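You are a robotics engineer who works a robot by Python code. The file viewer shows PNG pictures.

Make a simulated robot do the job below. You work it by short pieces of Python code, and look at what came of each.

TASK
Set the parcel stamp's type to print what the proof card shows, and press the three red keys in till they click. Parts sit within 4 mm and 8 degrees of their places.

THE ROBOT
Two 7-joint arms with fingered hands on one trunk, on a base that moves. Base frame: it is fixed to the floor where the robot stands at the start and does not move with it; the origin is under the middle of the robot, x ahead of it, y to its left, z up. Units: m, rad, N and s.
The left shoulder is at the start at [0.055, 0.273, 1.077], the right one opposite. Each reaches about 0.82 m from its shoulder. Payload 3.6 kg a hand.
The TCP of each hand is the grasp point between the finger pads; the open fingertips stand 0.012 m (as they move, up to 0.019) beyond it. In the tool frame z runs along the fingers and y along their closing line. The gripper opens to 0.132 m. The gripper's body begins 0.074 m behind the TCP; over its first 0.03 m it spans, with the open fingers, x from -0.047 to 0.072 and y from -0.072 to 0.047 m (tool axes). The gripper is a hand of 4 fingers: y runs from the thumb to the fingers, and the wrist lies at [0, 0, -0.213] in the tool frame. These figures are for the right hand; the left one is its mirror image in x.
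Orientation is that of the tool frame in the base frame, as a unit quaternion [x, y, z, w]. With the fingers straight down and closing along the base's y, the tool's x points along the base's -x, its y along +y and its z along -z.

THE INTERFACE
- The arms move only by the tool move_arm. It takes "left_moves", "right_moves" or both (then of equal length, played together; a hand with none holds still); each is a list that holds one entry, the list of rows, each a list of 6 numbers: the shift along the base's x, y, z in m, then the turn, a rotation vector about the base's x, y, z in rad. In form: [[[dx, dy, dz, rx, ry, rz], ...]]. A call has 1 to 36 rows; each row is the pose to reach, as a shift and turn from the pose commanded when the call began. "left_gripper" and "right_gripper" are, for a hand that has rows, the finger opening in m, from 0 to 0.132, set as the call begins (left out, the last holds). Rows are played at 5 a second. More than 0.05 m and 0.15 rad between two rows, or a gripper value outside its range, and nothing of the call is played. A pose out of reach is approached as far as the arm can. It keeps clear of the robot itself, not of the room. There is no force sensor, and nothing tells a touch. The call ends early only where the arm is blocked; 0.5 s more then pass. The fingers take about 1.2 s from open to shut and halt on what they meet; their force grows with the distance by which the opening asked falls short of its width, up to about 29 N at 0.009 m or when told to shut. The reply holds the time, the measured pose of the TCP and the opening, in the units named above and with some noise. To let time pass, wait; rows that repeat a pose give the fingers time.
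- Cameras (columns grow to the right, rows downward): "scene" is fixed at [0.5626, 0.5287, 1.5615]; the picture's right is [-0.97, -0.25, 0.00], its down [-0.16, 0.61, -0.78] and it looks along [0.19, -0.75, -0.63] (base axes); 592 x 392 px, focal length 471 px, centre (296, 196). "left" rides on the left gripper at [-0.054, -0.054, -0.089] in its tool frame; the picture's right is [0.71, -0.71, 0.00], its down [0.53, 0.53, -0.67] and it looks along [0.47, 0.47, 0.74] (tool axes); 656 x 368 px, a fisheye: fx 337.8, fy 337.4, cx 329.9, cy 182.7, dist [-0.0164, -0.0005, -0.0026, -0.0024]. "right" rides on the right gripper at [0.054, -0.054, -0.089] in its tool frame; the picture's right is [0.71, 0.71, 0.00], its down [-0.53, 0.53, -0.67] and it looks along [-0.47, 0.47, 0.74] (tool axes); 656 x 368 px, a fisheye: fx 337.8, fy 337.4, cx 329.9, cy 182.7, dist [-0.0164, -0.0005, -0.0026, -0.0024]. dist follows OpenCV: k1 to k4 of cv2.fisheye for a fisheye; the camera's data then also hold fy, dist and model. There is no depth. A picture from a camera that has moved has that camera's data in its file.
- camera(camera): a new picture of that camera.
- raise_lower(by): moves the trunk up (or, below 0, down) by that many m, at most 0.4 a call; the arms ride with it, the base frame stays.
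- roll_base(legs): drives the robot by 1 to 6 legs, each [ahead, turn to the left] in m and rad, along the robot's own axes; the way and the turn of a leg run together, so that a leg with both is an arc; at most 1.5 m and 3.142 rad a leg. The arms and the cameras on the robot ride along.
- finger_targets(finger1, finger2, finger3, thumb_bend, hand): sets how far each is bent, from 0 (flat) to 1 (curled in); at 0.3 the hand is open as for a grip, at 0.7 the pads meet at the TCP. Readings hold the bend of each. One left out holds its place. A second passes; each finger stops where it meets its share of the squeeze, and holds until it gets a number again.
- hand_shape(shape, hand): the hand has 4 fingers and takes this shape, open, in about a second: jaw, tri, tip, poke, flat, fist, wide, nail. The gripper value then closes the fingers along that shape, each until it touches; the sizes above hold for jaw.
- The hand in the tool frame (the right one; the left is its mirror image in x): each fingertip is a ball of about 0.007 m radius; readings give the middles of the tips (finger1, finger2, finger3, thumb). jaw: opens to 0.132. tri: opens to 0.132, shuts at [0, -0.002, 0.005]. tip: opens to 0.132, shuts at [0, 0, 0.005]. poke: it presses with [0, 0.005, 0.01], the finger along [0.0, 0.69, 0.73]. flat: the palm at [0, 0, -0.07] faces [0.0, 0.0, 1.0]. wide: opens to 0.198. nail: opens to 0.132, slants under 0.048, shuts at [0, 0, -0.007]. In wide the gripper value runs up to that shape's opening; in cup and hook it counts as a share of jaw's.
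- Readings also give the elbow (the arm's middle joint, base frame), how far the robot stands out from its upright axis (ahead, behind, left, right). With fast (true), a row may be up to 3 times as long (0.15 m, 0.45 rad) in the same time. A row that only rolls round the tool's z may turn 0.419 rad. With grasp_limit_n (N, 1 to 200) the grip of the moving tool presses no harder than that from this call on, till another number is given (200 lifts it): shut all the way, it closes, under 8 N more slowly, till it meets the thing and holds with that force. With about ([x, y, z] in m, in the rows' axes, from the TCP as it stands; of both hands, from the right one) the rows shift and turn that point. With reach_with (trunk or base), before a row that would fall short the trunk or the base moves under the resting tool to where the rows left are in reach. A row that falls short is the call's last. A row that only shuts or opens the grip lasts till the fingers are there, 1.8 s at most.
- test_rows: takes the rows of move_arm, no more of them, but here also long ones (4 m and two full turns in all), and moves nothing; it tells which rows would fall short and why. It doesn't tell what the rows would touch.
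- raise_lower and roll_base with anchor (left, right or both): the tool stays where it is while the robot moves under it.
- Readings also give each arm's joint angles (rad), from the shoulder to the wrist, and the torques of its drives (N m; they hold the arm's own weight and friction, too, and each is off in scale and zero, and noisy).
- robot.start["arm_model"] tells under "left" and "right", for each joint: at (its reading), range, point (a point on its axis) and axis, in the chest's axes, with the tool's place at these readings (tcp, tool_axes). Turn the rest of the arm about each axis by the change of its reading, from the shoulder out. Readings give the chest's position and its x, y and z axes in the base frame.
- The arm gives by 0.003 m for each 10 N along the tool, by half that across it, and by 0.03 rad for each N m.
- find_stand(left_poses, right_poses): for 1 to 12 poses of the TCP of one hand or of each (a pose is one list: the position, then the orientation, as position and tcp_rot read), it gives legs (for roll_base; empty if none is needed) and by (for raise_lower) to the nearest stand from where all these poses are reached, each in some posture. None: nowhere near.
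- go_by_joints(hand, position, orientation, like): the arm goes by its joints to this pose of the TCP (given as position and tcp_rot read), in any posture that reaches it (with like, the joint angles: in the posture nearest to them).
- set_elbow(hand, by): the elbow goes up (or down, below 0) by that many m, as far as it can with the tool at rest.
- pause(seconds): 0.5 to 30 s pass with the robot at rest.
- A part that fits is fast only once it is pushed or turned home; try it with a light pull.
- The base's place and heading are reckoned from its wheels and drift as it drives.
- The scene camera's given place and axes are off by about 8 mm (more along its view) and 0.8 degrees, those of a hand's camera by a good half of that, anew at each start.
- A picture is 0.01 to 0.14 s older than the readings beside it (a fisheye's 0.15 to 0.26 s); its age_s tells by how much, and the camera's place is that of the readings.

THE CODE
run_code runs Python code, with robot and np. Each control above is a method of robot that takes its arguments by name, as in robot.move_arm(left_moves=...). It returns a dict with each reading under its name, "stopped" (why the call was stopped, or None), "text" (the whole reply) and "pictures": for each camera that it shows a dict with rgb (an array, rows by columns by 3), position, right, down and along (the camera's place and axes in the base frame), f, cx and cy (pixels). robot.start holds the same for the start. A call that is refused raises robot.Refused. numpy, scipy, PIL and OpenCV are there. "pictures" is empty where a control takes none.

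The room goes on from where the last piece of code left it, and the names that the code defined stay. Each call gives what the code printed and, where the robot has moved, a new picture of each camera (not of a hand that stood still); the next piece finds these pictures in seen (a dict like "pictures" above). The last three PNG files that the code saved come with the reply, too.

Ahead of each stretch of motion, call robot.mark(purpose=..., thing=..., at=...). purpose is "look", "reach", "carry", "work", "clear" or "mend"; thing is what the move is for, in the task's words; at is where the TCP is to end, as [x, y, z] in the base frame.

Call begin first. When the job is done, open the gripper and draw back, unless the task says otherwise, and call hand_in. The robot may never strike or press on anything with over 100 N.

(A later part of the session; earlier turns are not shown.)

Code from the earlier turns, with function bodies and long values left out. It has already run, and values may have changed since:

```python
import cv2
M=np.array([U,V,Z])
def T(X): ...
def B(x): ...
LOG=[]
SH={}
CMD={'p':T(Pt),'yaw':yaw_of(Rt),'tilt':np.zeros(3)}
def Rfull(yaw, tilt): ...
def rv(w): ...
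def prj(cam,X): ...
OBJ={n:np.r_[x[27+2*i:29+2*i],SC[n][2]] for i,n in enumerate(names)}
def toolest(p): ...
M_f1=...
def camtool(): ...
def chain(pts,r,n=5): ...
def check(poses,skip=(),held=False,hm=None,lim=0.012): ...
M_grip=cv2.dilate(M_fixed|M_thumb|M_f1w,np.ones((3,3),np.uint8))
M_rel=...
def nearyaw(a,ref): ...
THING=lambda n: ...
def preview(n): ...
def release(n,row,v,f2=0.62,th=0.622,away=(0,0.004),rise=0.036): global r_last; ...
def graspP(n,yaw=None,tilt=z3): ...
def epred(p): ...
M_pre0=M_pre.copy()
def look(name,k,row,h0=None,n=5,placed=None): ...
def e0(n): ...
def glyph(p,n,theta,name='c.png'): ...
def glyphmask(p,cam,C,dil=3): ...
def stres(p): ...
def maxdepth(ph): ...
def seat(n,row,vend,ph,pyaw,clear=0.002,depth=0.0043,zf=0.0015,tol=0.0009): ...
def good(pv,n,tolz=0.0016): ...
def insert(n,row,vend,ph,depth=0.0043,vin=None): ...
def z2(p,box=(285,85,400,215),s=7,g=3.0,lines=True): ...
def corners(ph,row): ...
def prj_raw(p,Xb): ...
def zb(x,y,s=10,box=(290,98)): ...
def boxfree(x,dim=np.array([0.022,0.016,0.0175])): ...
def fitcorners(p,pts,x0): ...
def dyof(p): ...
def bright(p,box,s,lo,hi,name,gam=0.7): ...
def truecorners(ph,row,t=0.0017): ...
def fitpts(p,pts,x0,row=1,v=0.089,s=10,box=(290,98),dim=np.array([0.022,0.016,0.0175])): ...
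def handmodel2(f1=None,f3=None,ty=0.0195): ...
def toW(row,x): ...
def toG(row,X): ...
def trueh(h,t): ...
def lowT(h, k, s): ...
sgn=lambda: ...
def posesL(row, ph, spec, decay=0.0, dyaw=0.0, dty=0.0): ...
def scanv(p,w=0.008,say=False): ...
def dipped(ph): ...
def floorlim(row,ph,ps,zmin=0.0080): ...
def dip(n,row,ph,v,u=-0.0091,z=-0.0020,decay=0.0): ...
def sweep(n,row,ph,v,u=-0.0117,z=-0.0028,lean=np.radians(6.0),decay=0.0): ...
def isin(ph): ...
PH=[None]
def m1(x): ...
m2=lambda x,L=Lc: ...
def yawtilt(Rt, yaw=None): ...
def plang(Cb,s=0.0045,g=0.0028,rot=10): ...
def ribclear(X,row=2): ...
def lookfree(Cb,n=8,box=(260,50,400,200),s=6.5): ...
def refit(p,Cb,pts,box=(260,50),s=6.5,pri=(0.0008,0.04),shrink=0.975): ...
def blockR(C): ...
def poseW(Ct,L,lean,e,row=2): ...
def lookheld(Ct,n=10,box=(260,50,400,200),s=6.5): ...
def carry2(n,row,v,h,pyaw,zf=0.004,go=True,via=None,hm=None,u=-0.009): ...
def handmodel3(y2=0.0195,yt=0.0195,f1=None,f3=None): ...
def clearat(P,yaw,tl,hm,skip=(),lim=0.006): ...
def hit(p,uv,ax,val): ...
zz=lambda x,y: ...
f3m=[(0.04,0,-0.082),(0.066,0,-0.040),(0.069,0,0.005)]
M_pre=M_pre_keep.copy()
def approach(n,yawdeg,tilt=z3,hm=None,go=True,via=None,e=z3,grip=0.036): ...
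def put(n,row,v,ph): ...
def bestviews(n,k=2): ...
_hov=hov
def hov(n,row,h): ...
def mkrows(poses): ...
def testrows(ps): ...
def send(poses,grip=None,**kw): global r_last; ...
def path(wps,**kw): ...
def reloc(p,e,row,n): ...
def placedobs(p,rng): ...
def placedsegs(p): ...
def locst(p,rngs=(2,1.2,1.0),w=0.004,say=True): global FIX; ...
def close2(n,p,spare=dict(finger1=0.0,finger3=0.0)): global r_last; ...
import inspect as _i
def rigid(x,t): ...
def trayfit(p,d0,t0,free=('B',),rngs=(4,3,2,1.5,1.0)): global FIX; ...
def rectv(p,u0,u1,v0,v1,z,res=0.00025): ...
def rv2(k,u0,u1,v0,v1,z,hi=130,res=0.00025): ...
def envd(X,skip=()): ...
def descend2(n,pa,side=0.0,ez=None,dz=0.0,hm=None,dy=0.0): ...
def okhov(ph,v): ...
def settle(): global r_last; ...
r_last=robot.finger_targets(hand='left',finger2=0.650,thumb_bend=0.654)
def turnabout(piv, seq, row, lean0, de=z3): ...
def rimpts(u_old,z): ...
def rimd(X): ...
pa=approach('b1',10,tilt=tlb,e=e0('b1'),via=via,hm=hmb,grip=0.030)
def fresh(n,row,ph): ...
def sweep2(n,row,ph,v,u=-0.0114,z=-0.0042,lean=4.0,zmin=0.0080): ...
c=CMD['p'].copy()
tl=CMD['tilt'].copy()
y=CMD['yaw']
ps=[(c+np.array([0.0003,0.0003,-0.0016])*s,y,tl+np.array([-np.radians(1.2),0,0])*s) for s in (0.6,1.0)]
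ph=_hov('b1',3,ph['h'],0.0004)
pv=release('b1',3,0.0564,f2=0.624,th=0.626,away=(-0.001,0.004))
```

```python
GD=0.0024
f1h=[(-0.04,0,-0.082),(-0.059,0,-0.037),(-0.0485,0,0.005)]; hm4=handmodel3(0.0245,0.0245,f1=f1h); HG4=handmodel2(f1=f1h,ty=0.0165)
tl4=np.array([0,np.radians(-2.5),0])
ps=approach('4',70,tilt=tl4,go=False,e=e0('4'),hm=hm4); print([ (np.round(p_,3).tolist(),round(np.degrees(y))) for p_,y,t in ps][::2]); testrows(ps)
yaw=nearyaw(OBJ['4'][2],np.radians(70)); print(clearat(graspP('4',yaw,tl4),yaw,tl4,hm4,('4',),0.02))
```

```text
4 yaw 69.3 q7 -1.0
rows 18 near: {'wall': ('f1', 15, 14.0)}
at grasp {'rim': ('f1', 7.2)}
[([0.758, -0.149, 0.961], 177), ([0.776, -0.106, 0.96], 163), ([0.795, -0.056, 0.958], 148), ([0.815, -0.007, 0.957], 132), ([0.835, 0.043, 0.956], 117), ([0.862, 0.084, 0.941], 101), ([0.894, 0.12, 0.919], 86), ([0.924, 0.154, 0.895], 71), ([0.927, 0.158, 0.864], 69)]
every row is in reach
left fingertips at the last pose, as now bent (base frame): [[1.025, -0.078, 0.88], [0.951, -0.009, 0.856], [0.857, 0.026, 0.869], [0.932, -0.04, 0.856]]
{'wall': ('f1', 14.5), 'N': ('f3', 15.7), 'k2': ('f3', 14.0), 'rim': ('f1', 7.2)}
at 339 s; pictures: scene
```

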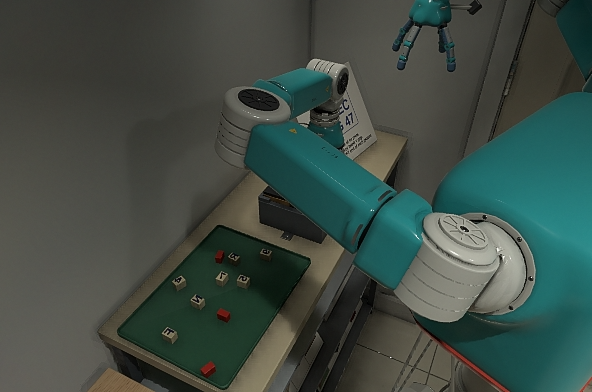

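```python
robot.mark(purpose='reach',thing='letter 4',at=[float(x) for x in B(graspP('4',yaw,tl4))])
r_last=robot.finger_targets(hand='left',finger1=0.45,finger2=0.597,thumb_bend=0.597); tp=np.array(r_last['left_fingertips']); print(tp)
assert abs(tp[0,0]+0.0485)<0.004 and abs(tp[1,1]-0.0238)<0.003 and abs(tp[3,1]+0.0238)<0.003
M_pre0=M_pre.copy()
def fingermask(chain_,r=0.011):
    cam=camtool(); m=np.zeros((368,656),np.uint8)
    for c_,_ in chain(chain_,r):
        uv=prj(cam,np.array(c_)); cv2.circle(m,(int(uv[0]),int(uv[1])),int(338*r/np.linalg.norm(c_-cam[0]))+2,1,-1)
    return m
M_f1=fingermask(f1h); M_pre=(M_pre0|M_f1).astype(M_pre0.dtype)
pa=approach('4',70,tilt=tl4,e=e0('4'),hm=hm4,grip=None); glyph(pa,'4',-110); print(pa['d'][:3])
```

```text
[[-0.0655 -0.0005  0.0076]
 [-0.0006  0.0251  0.0059]
 [ 0.0984 -0.0005 -0.0105]
 [-0.0004 -0.0245  0.0067]]
Traceback (most recent call last):
  File "code222", line 3, in <module>
    assert abs(tp[0,0]+0.0485)<0.004 and abs(tp[1,1]-0.0238)<0.003 and abs(tp[3,1]+0.0238)<0.003
           ^^^^^^^^^^^^^^^^^^^^^^^^^^^^^^^^^^^^^^^^^^^^^^^^^^^^^^^^^^^^^^^^^^^^^^^^^^^^^^^^^^^^^
AssertionError
at 340 s; pictures: scene, left
```

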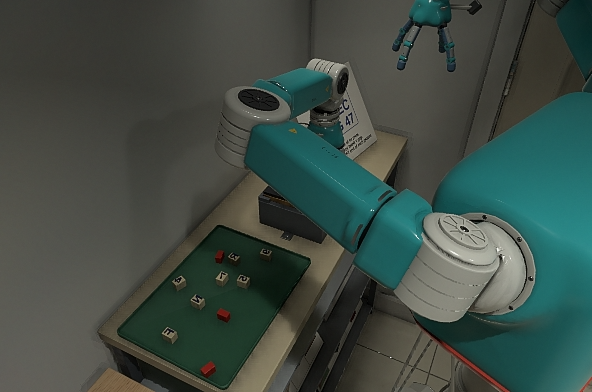

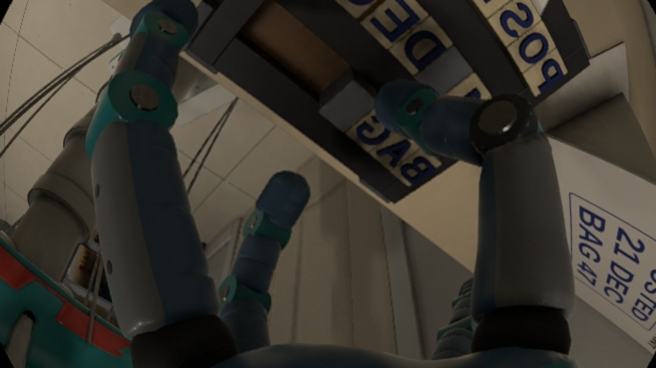

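```python
print(r_last['left_bend'],r_last['t'])
r=robot.test_rows(left_moves=[[[0,0,0,0,0,0]]]); print(r['text'][-300:]); print(T(np.array(r_last['left_position'])), r_last['left_position'])
for l in LOG:
    b=l[0]['left_bend']
    if 0.08<b[2]<0.6 or 0.08<b[0]<0.6: print(l[0]['t'],b)
```

```text
[0.34, 0.59, 0.0, 0.6] 339.8
every row is in reach
left fingertips at the last pose, as now bent (base frame): [[0.727, -0.234, 0.953], [0.688, -0.292, 0.955], [0.691, -0.393, 0.971], [0.737, -0.303, 0.954]]
[ 0.758  -0.1535  0.9615] [0.7138, -0.2978, 0.9615]
17.2 [0.11, 0.64, 0.11, 0.65]
22.0 [0.18, 0.64, 0.18, 0.65]
23.7 [0.13, 0.64, 0.14, 0.65]
25.0 [0.15, 0.64, 0.15, 0.66]
26.4 [0.13, 0.64, 0.12, 0.65]
28.9 [0.06, 0.62, 0.09, 0.63]
32.5 [0.06, 0.59, 0.09, 0.6]
33.5 [0.06, 0.59, 0.09, 0.6]
34.0 [0.06, 0.59, 0.09, 0.6]
63.3 [0.0, 0.59, 0.57, 0.59]
64.6 [0.0, 0.59, 0.57, 0.59]
65.8 [0.0, 0.59, 0.57, 0.59]
69.9 [0.0, 0.64, 0.57, 0.67]
73.0 [0.0, 0.65, 0.14, 0.67]
74.1 [0.0, 0.65, 0.14, 0.67]
74.7 [0.0, 0.65, 0.14, 0.67]
195.2 [0.0, 0.62, 0.19, 0.62]
197.1 [0.0, 0.62, 0.33, 0.62]
198.3 [0.0, 0.62, 0.33, 0.62]
199.1 [0.0, 0.62, 0.33, 0.62]
202.9 [0.0, 0.66, 0.33, 0.65]
at 340 s; pictures: scene
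```

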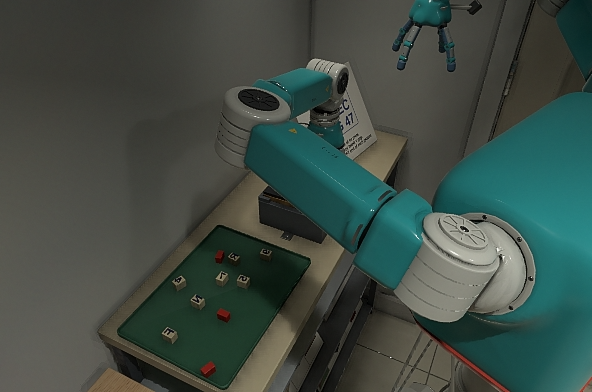

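```python
r_last=robot.finger_targets(hand='left',finger1=0.45); tp=np.array(r_last['left_fingertips']); print(tp)
assert abs(tp[0,0]+0.0485)<0.005
M_pre0=M_pre.copy()
def fingermask(chain_,r=0.011):
    cam=camtool(); m=np.zeros((368,656),np.uint8)
    for c_,_ in chain(chain_,r):
        uv=prj(cam,np.array(c_)); cv2.circle(m,(int(uv[0]),int(uv[1])),int(338*r/np.linalg.norm(c_-cam[0]))+2,1,-1)
    return m
M_f1=fingermask(f1h).astype(M_pre0.dtype); M_pre=M_pre0|M_f1
pa=approach('4',70,tilt=tl4,e=e0('4'),hm=hm4,grip=None); glyph(pa,'4',-110); print(pa['d'][:3])
```

```text
[[-0.0494  0.0004  0.0058]
 [-0.0006  0.0251  0.0059]
 [ 0.0984 -0.0005 -0.0105]
 [-0.0004 -0.0245  0.0067]]
4 yaw 69.3 q7 -1.0
rows 18 near: {'wall': ('f1', 15, 14.0)}
at grasp {'rim': ('f1', 7.2)}
t 344.6 n 18 at [0.9277 0.1591 0.862 ] err mm [ 0.3  1.2 -1. ] deg [ 0.02  0.22 -0.2 ] gap 0.0396 
loc rms 0.25 333 moved {}
vis-cmd [ 1.27  0.06 -1.06] [ 0.01  0.07 -0.19] | cam-cmd [ 0.8  1.3 -1.2] | tcp-cmd [ 0.3  1.2 -1. ]
4 [0.9274 0.163 ] -110.5 pts 91 bend [0.45, 0.59, 0.0, 0.6]
[ 0.0004 -0.0013  0.0001]
at 345 s; pictures: scene, left, a.png, c.png
```

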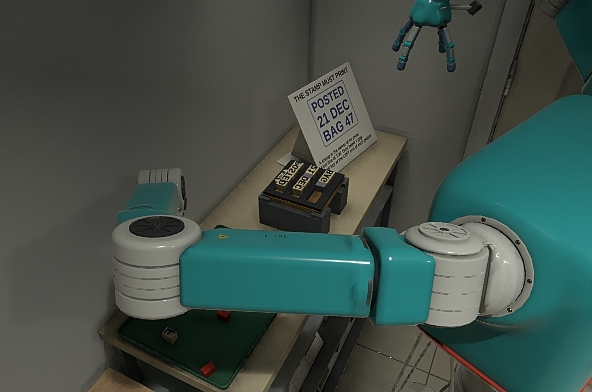

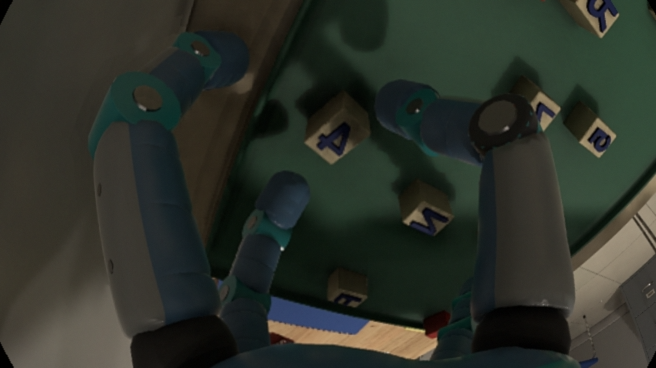

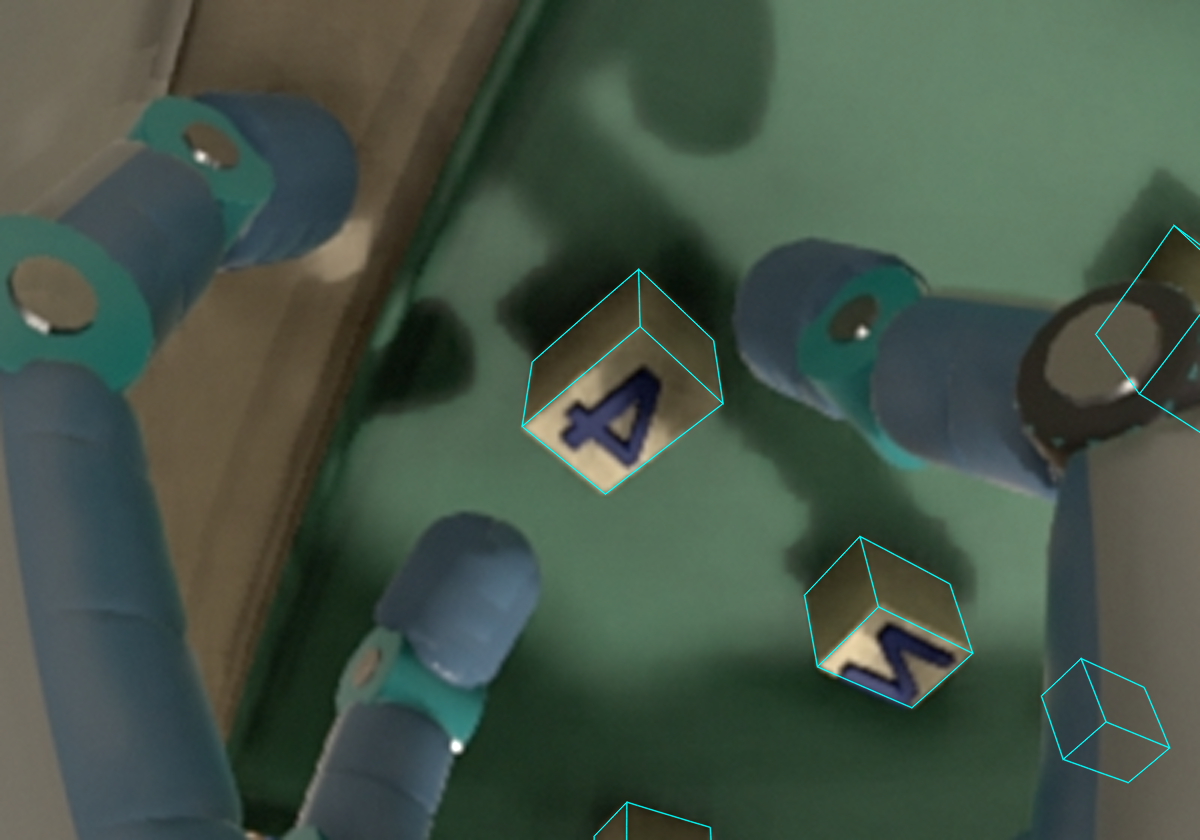

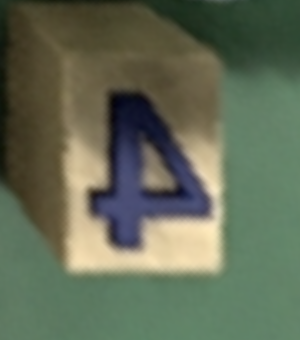

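```python
def descend2(n,pa,side=0.0,ez=None,dz=0.0,hm=None,dy=0.0):
    yaw=nearyaw(OBJ[n][2],CMD['yaw']); tl=CMD['tilt']; g=graspP(n,yaw,tl); e=epred(pa)
    if ez is not None: e[2]=ez
    t=g-e+M@Rfull(yaw,tl)@[side,dy,0]+[0,0,dz]; c=CMD['p']; y0=CMD['yaw']
    ps=[(c+(t-c)*np.array([a,a,b]),y0+(yaw-y0)*a,tl) for a,b in [(0.5,0.25),(0.9,0.62),(1,0.87),(1,0.97),(1,1)]]; near=check(ps,hm=hm,lim=0.004,skip=(n,))
    r=send(ps); print('tq',np.round(r['left_joint torques'][:4],1)); p=preview(n); g=graspP(n,yaw,tl); P_,R_=toolest(p); p['togo']=g-P_; p['tg']=R_.T@p['togo']
    print('to go tool',np.round(p['tg']*1e3,2),'yaw',round(np.degrees(nearyaw(OBJ[n][2],CMD['yaw'])-CMD['yaw']-p['er'][2]),2)); return p
pd=descend2('4',pa,hm=hm4)
```

```text
rows 5 near: {}
t 345.9 n 5 at [0.9264 0.1634 0.8417] err mm [-0.   1.2 -0.3] deg [-0.01 -0.    0.07] gap 0.0396 
tq [13.5  7.1  5.3 -0.8]
loc rms 0.2 364 moved {}
vis-cmd [ 1.72  0.49 -1.58] [-0.04  0.07  0.17] | cam-cmd [0.7 1.7 0.8] | tcp-cmd [-0.   1.2 -0.3]
4 [0.9274 0.1631] -110.7 pts 87 bend [0.45, 0.59, 0.0, 0.6]
to go tool [ 0.78 -1.5  -1.3 ] yaw -0.41
at 346 s; pictures: scene, left, a.png
```

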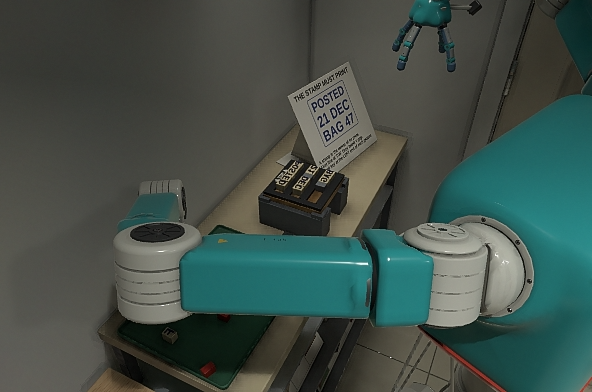

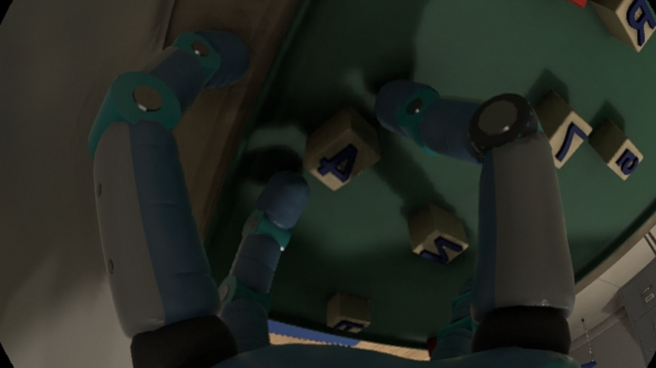

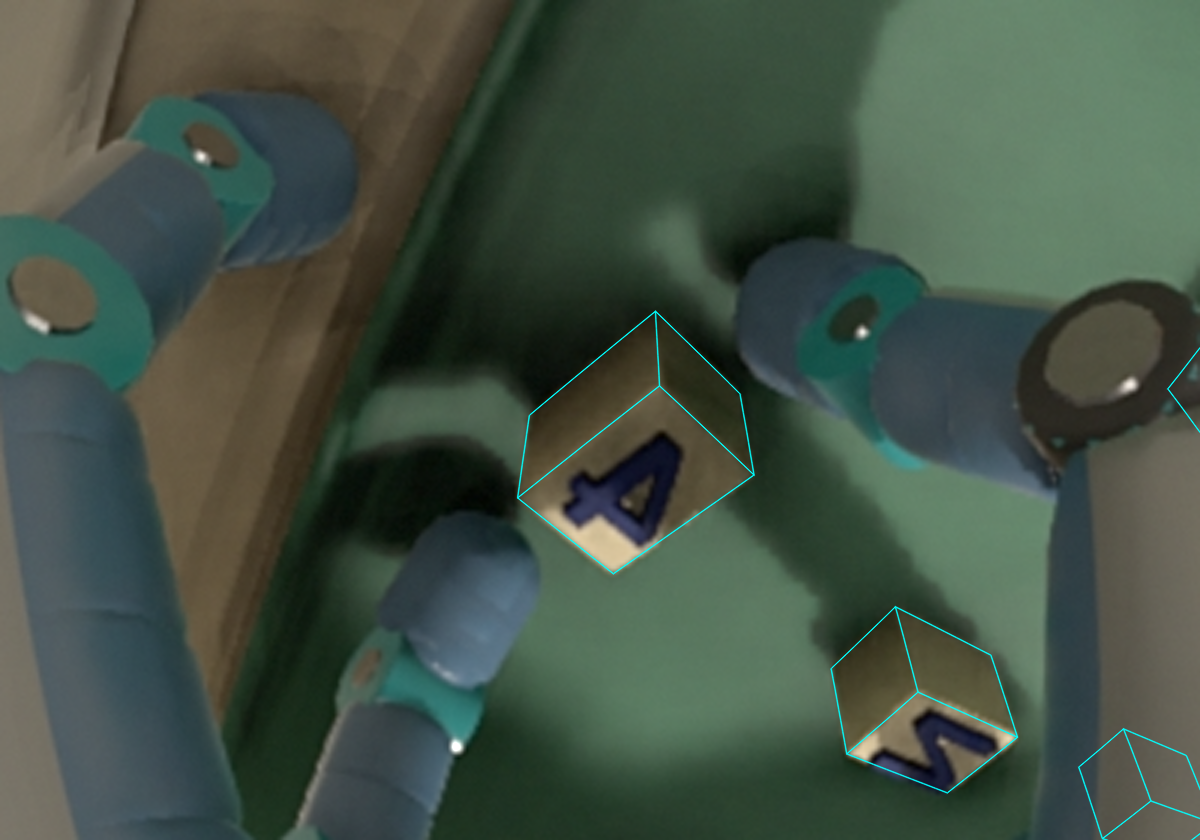

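```python
pd['togo']=pd['togo']*[1,1,1.15]
h=close2('4',pd,spare={})
via4=[(0.895,0.125,0.925,82,0.15),(0.84,0.03,0.960,118,0.5)]
ps=carry2('4',3,0.0724+0.007,h,180,go=False,via=via4,hm=HG4); print(check(ps,held=True,hm=HG4,lim=0.016,skip=('4',)))
P1,y1,t1=ps[-1]; print(clearat(P1+[-0.002,-0.007,-0.008],y1,t1+[-0.087,0,0],HG4,('4',),0.012)); 
X=np.array([[-0.0494,0,0.0058]])@(M@Rfull(y1,t1+[-0.087,0,0])).T+P1+[-0.002,-0.007,-0.008]; print(toG(3,X)*1e3)
```

```text
t 346.7 n 2 at [0.9256 0.1621 0.8424] err mm [ 0.5  1.  -1.1] deg [-0.11  0.12  0.07] gap 0.0396 
tips [[-0.0494, 0.0004, 0.0058], [0.0001, 0.015, 0.0063], [0.0984, -0.0005, -0.0105], [-0.0003, -0.0148, 0.0067]] fingers
in hand mm [0.4  1.71 2.93] deg [0.6  3.06 1.94] sd [0.23 0.23 0.34 0.62 0.46 0.38] rms 0.16 63
dy 1.57
rows 22 near: {'stamp': ('held', 21, 4.3)}
rows 22 near: {'wall': ('f1', 0, 15.6), 'stamp': ('held', 21, 4.3), 'k2': ('f3', 0, 14.0), '@Da': ('th', 21, 15.5), '@Ea': ('th', 21, 9.7), '@C': ('th', 21, 9.9), '@b1': ('held', 21, 6.4), 'rim': ('f1', 0, 7.6)}
{'wall': ('f1', 0, 15.6), 'stamp': ('held', 21, 4.3), 'k2': ('f3', 0, 14.0), '@Da': ('th', 21, 15.5), '@Ea': ('th', 21, 9.7), '@C': ('th', 21, 9.9), '@b1': ('held', 21, 6.4), 'rim': ('f1', 0, 7.6)}
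{'stamp': ('f2', 1.0), '@Da': ('th', 9.2), '@Ea': ('th', 7.0), '@C': ('th', 9.8), '@b1': ('th', 1.4)}
[[ -2.1799 122.1976  12.3752]]
at 348 s; pictures: scene, left, b.png
```

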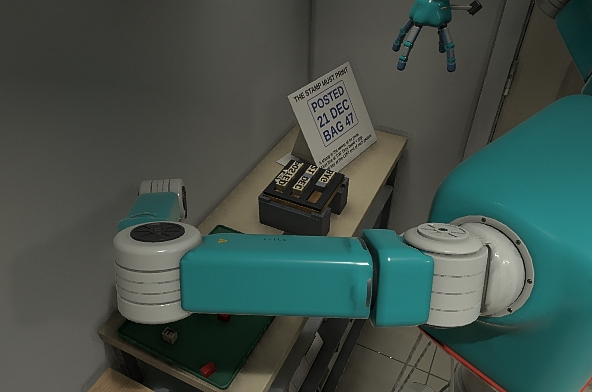

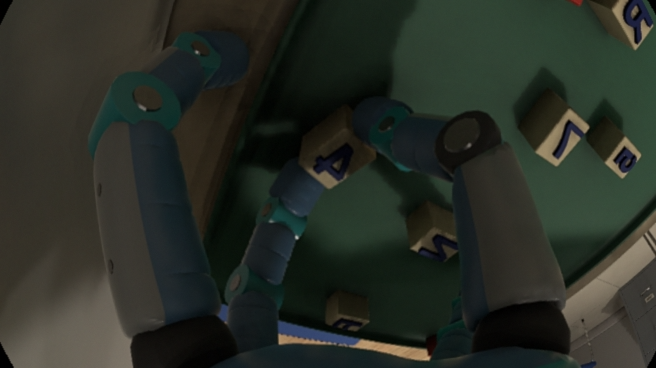

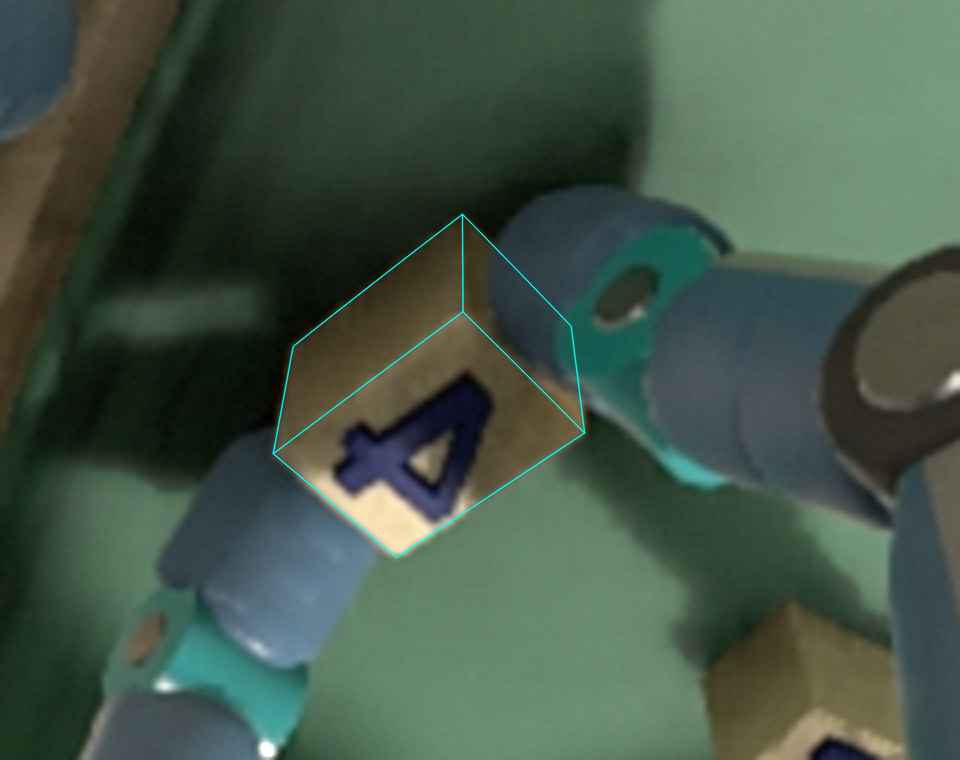

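```python
M_grip0=M_grip.copy(); M_rel0=M_rel.copy(); M_grip=M_grip0|M_f1.astype(M_grip0.dtype); M_rel=M_rel0|M_f1.astype(M_rel0.dtype)
ph=fresh('4',3,carry2('4',3,0.0724+0.007,h,180,via=via4,hm=HG4))
```

```text
rows 22 near: {'stamp': ('held', 21, 4.3)}
t 352.8 n 22 at [ 0.7595 -0.1345  0.9357] err mm [ 0.7  0.1 -0.5] deg [-0.15  0.17  0.02] gap 0.0356 
in hand mm [0.03 1.09 2.34] deg [-0.32  3.53  1.64] sd [0.17 0.18 0.29 0.5  0.28 0.29] rms 0.23 67
loc rms 0.21 417 sd [0.04 0.06 0.07] vis-cmd [-0.04  0.94  0.3 ] [-0.27  0.11 -0.06] | cam-cmd [-0.2 -1.   0.5] | tcp-cmd [ 0.7  0.1 -0.5]
foot u,v,z mm [ 1.71 80.21  4.8 ] yaw -1.91 lean u,v [-10.15   1.31]
dy 1.01 near edge [-8.82 81.04  3.74] far edge [12.82 80.31  7.66] tips u,z [-14.3  15.3  15.   21. ] tq [16.   5.2  5.8 -1.3 -0.1]
  b1 u,v,z [ 0.12 56.37 -6.66] yaw -0.1 sd [0.38 0.77 1.05] rms 0.19 26
at 353 s; pictures: scene, left, a.png
```

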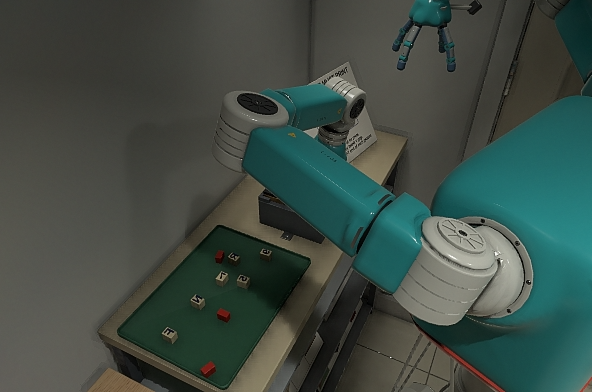

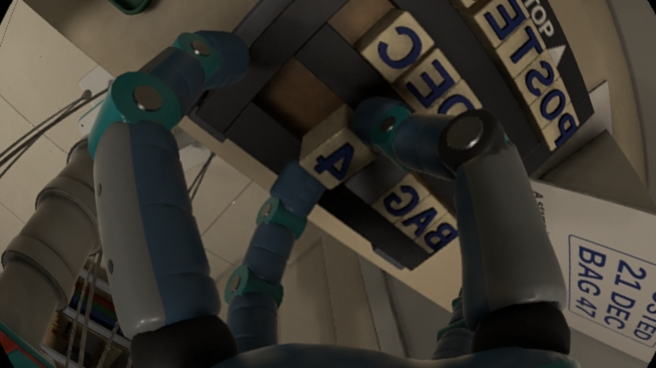

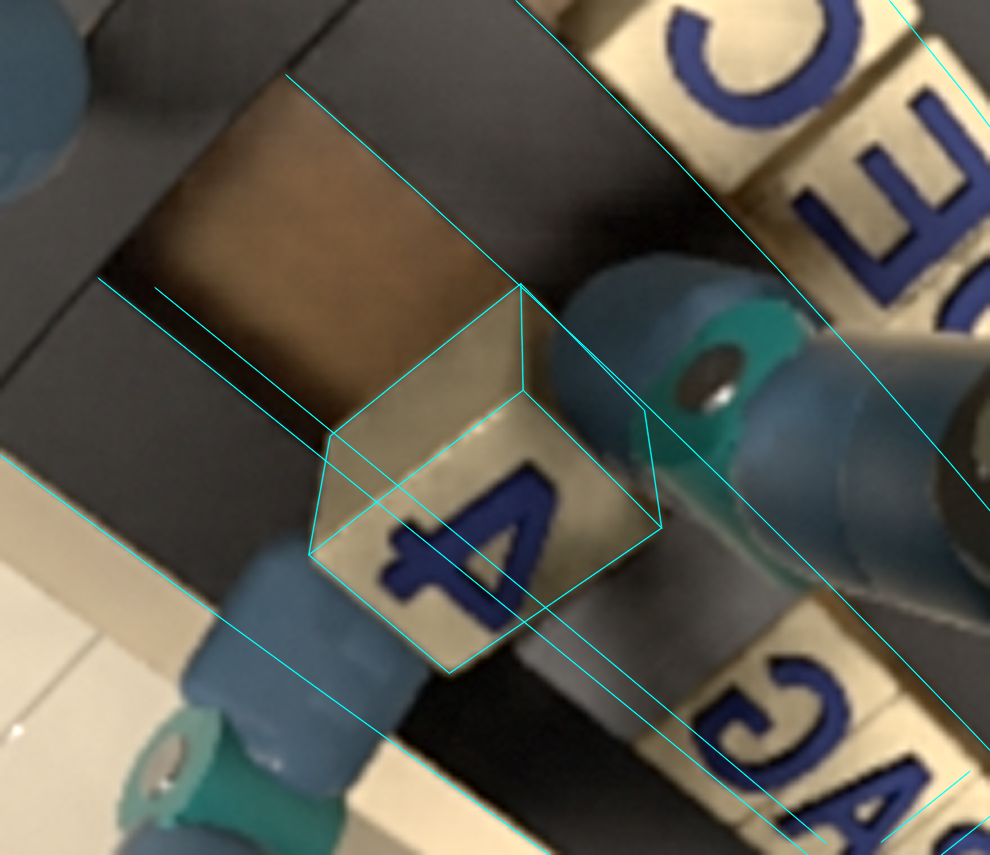

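```python
def ycen(h): ax=rv(h[3:])@[0,0,1]; c=h[:3]+ax*(0.0055-h[2])/ax[2]; return c[1]-0.55*h[2]
def put2(n,row,v,ph,rel=True,**kw):
    robot.mark(purpose='carry',thing=THING(n),at=[float(x) for x in B(CMD['p']+[-0.002,v-ph['L'][1],-0.004-ph['L'][2]])])
    h0=ph['h'].copy(); ph=dip(n,row,ph,v+0.0018,decay=0.3); PH[0]=ph
    if not (ph['L'][2]<-0.0003 and ph['L'][0]>-0.0112): print('dip not good'); return None
    ph=sweep2(n,row,ph,v,**{**dict(u=-0.0115,z=-0.0042,lean=5.0,zmin=0.0086),**kw}); PH[0]=ph
    st=ycen(ph['h'])-ycen(h0); dr=ph['h'][3]-h0[3]; print('strain mm',round(st*1e3,2),'turn deg',round(np.degrees(dr),1))
    if not (rel and ph['L'][2]<-0.0024 and ph['Hi'][2]<-0.0008 and st>-0.0008 and abs(dr)<0.06): return None
    return release(n,row,v,f2=0.622,th=0.626,away=(0,0.004))
pv=put2('4',3,0.0726,ph)
```

```text
t 353.6 n 3 at [ 0.7587 -0.1405  0.9292] err mm [ 0.3  0.1 -1. ] deg [-0.2   0.06 -0.04] gap 0.0356 
in hand mm [-0.09  0.93  2.12] deg [-0.41  3.7   1.67] sd [0.18 0.2  0.31 0.58 0.29 0.34] rms 0.22 68
loc rms 0.23 409 sd [0.04 0.06 0.06] vis-cmd [-0.41  1.33  0.89] [-0.25  0.2  -0.07] | cam-cmd [-0.1 -0.6  0. ] | tcp-cmd [ 0.3  0.1 -1. ]
foot u,v,z mm [ 1.1  74.77 -0.41] yaw -0.43 lean u,v [-10.    1.2]
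dy 0.87 near edge [-9.48 75.26 -1.58] far edge [12.18 75.1   2.27] tips u,z [-15.    9.9  14.3  15.5] tq [15.7  5.4  5.5 -1.3 -0.2]
  b1 u,v,z [-0.06 55.94 -7.16] yaw 0.4 sd [0.42 0.85 1.16] rms 0.22 26
t 355.1 n 5 at [ 0.7595 -0.143   0.9274] err mm [ 1.   0.2 -0.2] deg [-0.08 -0.01  0.11] gap 0.0358 
in hand mm [-0.24  3.19  1.17] deg [5.65 1.57 1.45] sd [0.17 0.15 0.27 0.32 0.29 0.23] rms 0.2 92
loc rms 0.22 415 sd [0.03 0.07 0.05] vis-cmd [0.25 0.13 1.01] [-0.1  -0.07 -0.  ] | cam-cmd [ 1.3 -0.7  0.6] | tcp-cmd [ 1.   0.2 -0.2]
foot u,v,z mm [-0.34 71.71 -2.  ] yaw -0.01 lean u,v [-11.24  -1.08]
dy 2.0 near edge [-10.4   72.65  -2.33] far edge [11.17 72.65  1.99] tips u,z [-16.3   9.1  14.4  13.2] tq [16.   5.   5.8  0.2  0.2]
face -10.87 IN
strain mm 2.3 turn deg 6.0
at 355 s; pictures: scene, left, a.png
```

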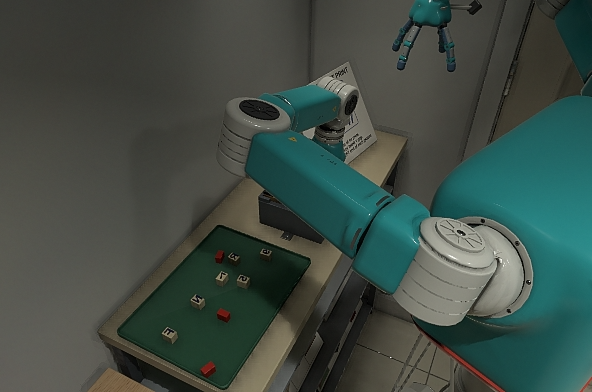

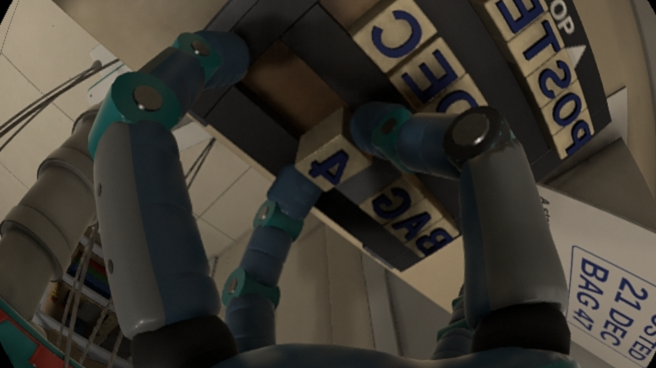

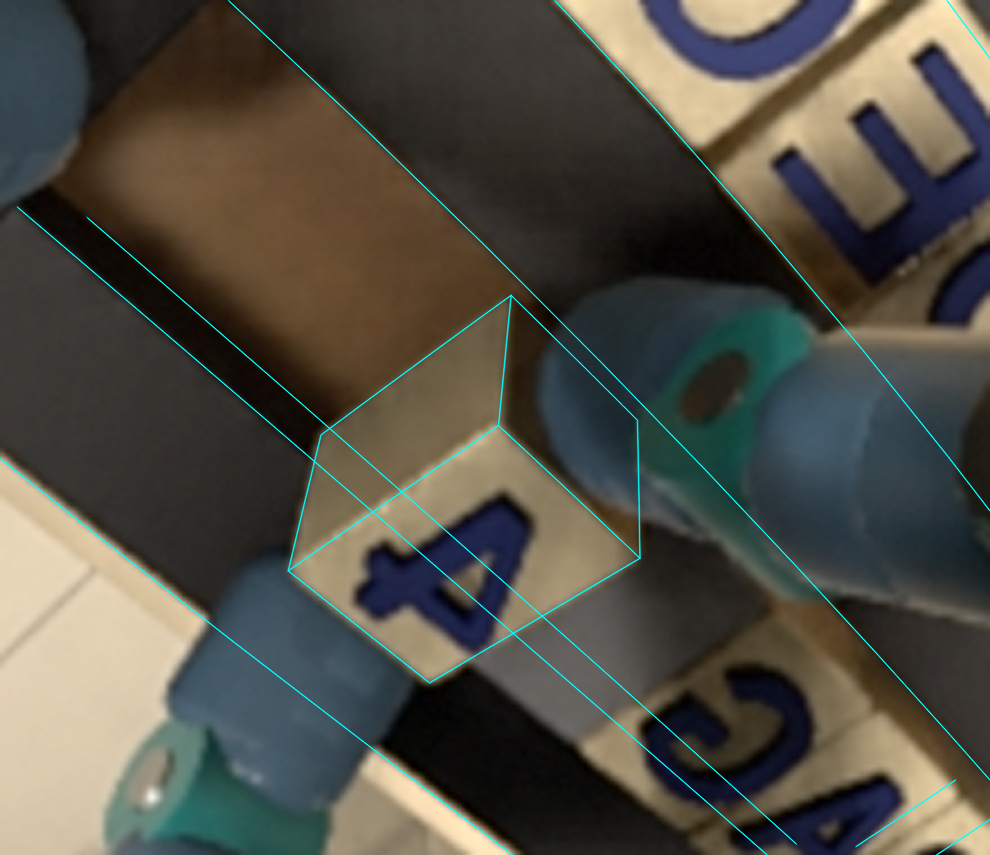

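```python
h0=SH[[k for k in SH if k[0]=='H'][-2]]['h'].copy()
c=CMD['p'].copy(); send([(c+np.array([0,0.0015,-0.0003])*s,CMD['yaw'],CMD['tilt']) for s in (0.7,1)]); settle()
ph=_hov('4',3,PH[0]['h'],0.0007); PH[0]=ph; isin(ph); print('strain mm',round((ycen(ph['h'])-ycen(h0))*1e3,2),'turn deg',round(np.degrees(ph['h'][3]-h0[3]),1))
```

```text
t 356.2 n 2 at [ 0.7595 -0.1414  0.9268] err mm [ 1.   0.3 -0.5] deg [-0.08 -0.01  0.11] gap 0.0358 
in hand mm [-0.67  2.53  1.18] deg [2.76 2.96 0.93] sd [0.16 0.15 0.27 0.35 0.26 0.24] rms 0.22 85
loc rms 0.29 477 sd [0.03 0.07 0.05] vis-cmd [0.67 0.09 0.53] [-0.04 -0.16 -0.15] | cam-cmd [ 0.8 -0.4 -0.8] | tcp-cmd [-1.   0.5 -0.3]
foot u,v,z mm [-0.09 73.21 -2.86] yaw 0.48 lean u,v [-8.52  0.31]
dy 0.79 near edge [-10.87  73.24  -4.37] far edge [10.89 73.42 -1.1 ] tips u,z [-16.7   8.9  14.1  11.6] tq [15.8  4.7  5.7 -0.6  0.2]
  b1 u,v,z [ 0.12 55.67 -7.78] yaw -0.1 sd [0.47 0.76 1.01] rms 0.14 26
face -11.52 IN
strain mm 1.88 turn deg 3.2
at 357 s; pictures: scene, a.png
```

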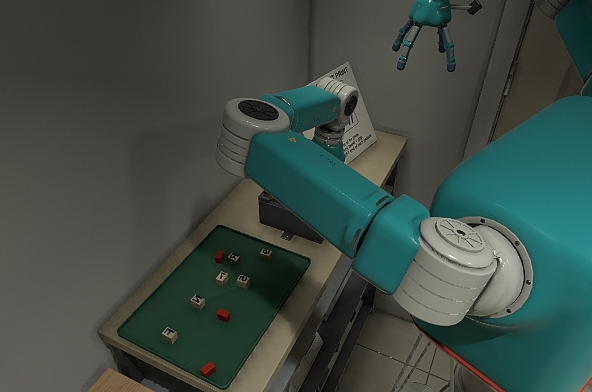

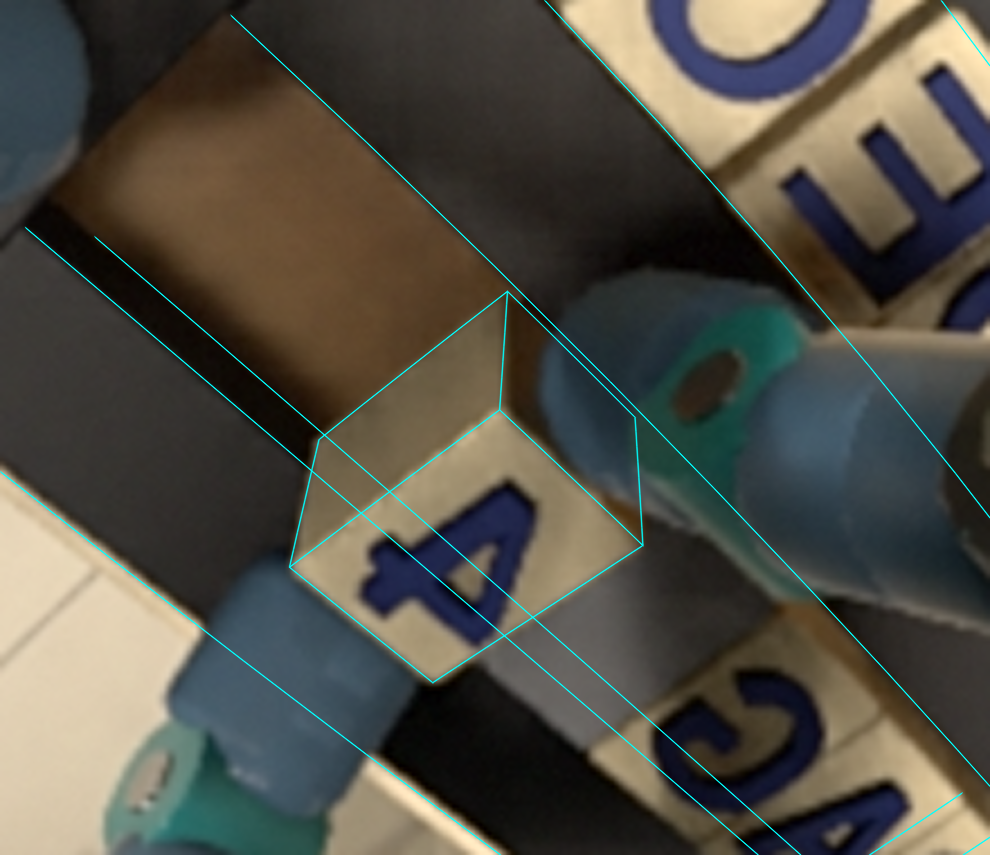

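```python
pv=release('4',3,0.0730,f2=0.624,th=0.626,away=(0,0.004)); M_pre=M_pre0; M_grip=M_grip0; M_rel=M_rel0
```

```text
tips [0.0006, 0.018, 0.0054] [-0.0002, -0.0163, 0.0065]
t 359.5 n 4 at [ 0.7584 -0.1395  0.9629] err mm [-0.1 -1.8 -0.4] deg [-0.06 -0.18  0.11] gap 0.0364 
loc rms 0.23 529 sd [0.07 0.07 0.07] vis-cmd [ 0.15 -1.31  0.51] [-0.21 -0.11 -0.05] | cam-cmd [-0.7 -1.3  0.4] | tcp-cmd [-0.1 -1.8 -0.4]
  C u,v,z [ 0.09 90.02 -8.31] yaw 0.7 sd [0.04 0.12 0.38] rms 0.2 49
  Ea u,v,z [ 0.1  72.48 -7.19] yaw 0.4 sd [0.04 0.16 0.41] rms 0.33 46
  4 u,v,z [-0.48 72.94 -8.21] yaw 0.2 sd [0.15 0.19 0.49] rms 0.23 48
  Eb u,v,z [ 0.17 73.23 -7.53] yaw 0.9 sd [0.37 0.65 1.45] rms 0.31 25
  Da u,v,z [ 0.17 55.74 -7.81] yaw 0.5 sd [0.08 0.35 0.75] rms 0.19 29
  b1 u,v,z [ 0.06 57.34 -8.19] yaw 0.1 sd [0.43 0.58 1.27] rms 0.16 20
  T u,v,z [ 0.14 57.08 -8.36] yaw 0.7 sd [0.2  0.26 0.55] rms 0.3 41
  b2 u,v,z [ 0.08 40.28 -7.75] yaw 0.7 sd [0.2  0.94 1.65] rms 0.19 20
  G u,v,z [ 0.09 39.35 -8.21] yaw -0.5 sd [0.41 0.73 1.22] rms 0.21 19
  S u,v,z [ 0.32 40.61 -8.33] yaw 0.2 sd [0.22 0.39 0.65] rms 0.35 39
  A u,v,z [-0.17 23.81 -8.24] yaw 0.6 sd [0.26 0.59 0.81] rms 0.24 24
  O u,v,z [ 0.29 24.97 -7.86] yaw 0.1 sd [0.3  0.54 0.77] rms 0.25 27
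  B u,v,z [-0.3   7.72 -8.17] yaw 0.4 sd [0.19 0.59 0.66] rms 0.36 30
  P u,v,z [ 0.11  7.52 -7.46] yaw 0.3 sd [0.43 0.88 1.05] rms 0.31 17
at 359 s; pictures: scene, left, a.png
```

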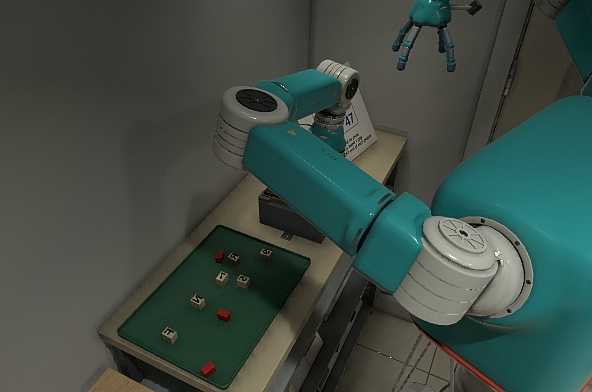

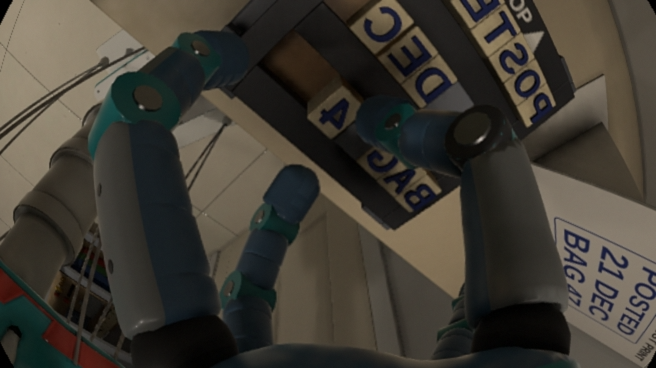

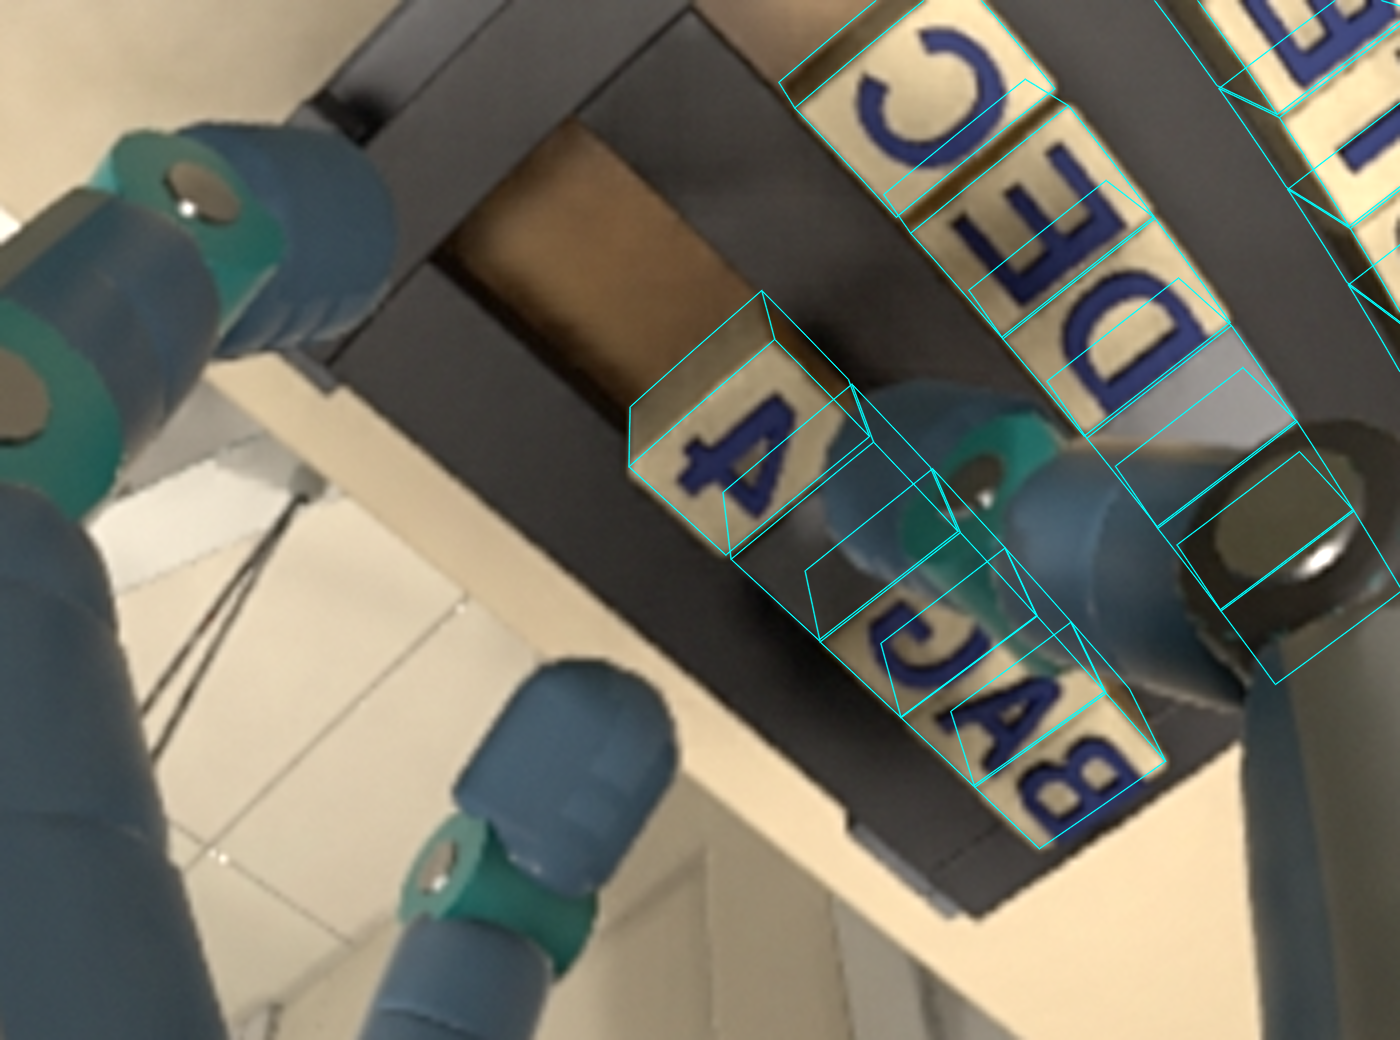

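```python
print(good(pv,'4')); pa=approach('7',92,e=e0('7')); glyph(pa,'7',-88); print(pa['d'][:3],r_last['left_fingertips'])
```

```text
0.07293780504652114
7 yaw 91.0 q7 -0.3
rows 16 near: {'7': ('f2', 15, 12.9)}
at grasp {}
t 362.8 n 16 at [0.8576 0.1112 0.8627] err mm [ 0.6 -0.3 -0.1] deg [0.08 0.35 0.26] gap 0.035 
loc rms 0.23 352 moved {'9': [-1.4, -0.2, 1.2]}
vis-cmd [0.36 0.16 2.65] [0.14 0.32 0.17] | cam-cmd [-1.3  0.5  0.4] | tcp-cmd [ 0.6 -0.3 -0.1]
7 [0.8561 0.1152] -88.9 pts 90 bend [0.09, 0.59, 0.05, 0.6]
[ 0.0017 -0.0003  0.0023] [[-0.0925, 0.0009, -0.0062], [0.0006, 0.0255, 0.0053], [0.0965, 0.0001, -0.0096], [0.0001, -0.0237, 0.0068]]
at 363 s; pictures: scene, left, a.png, c.png
```

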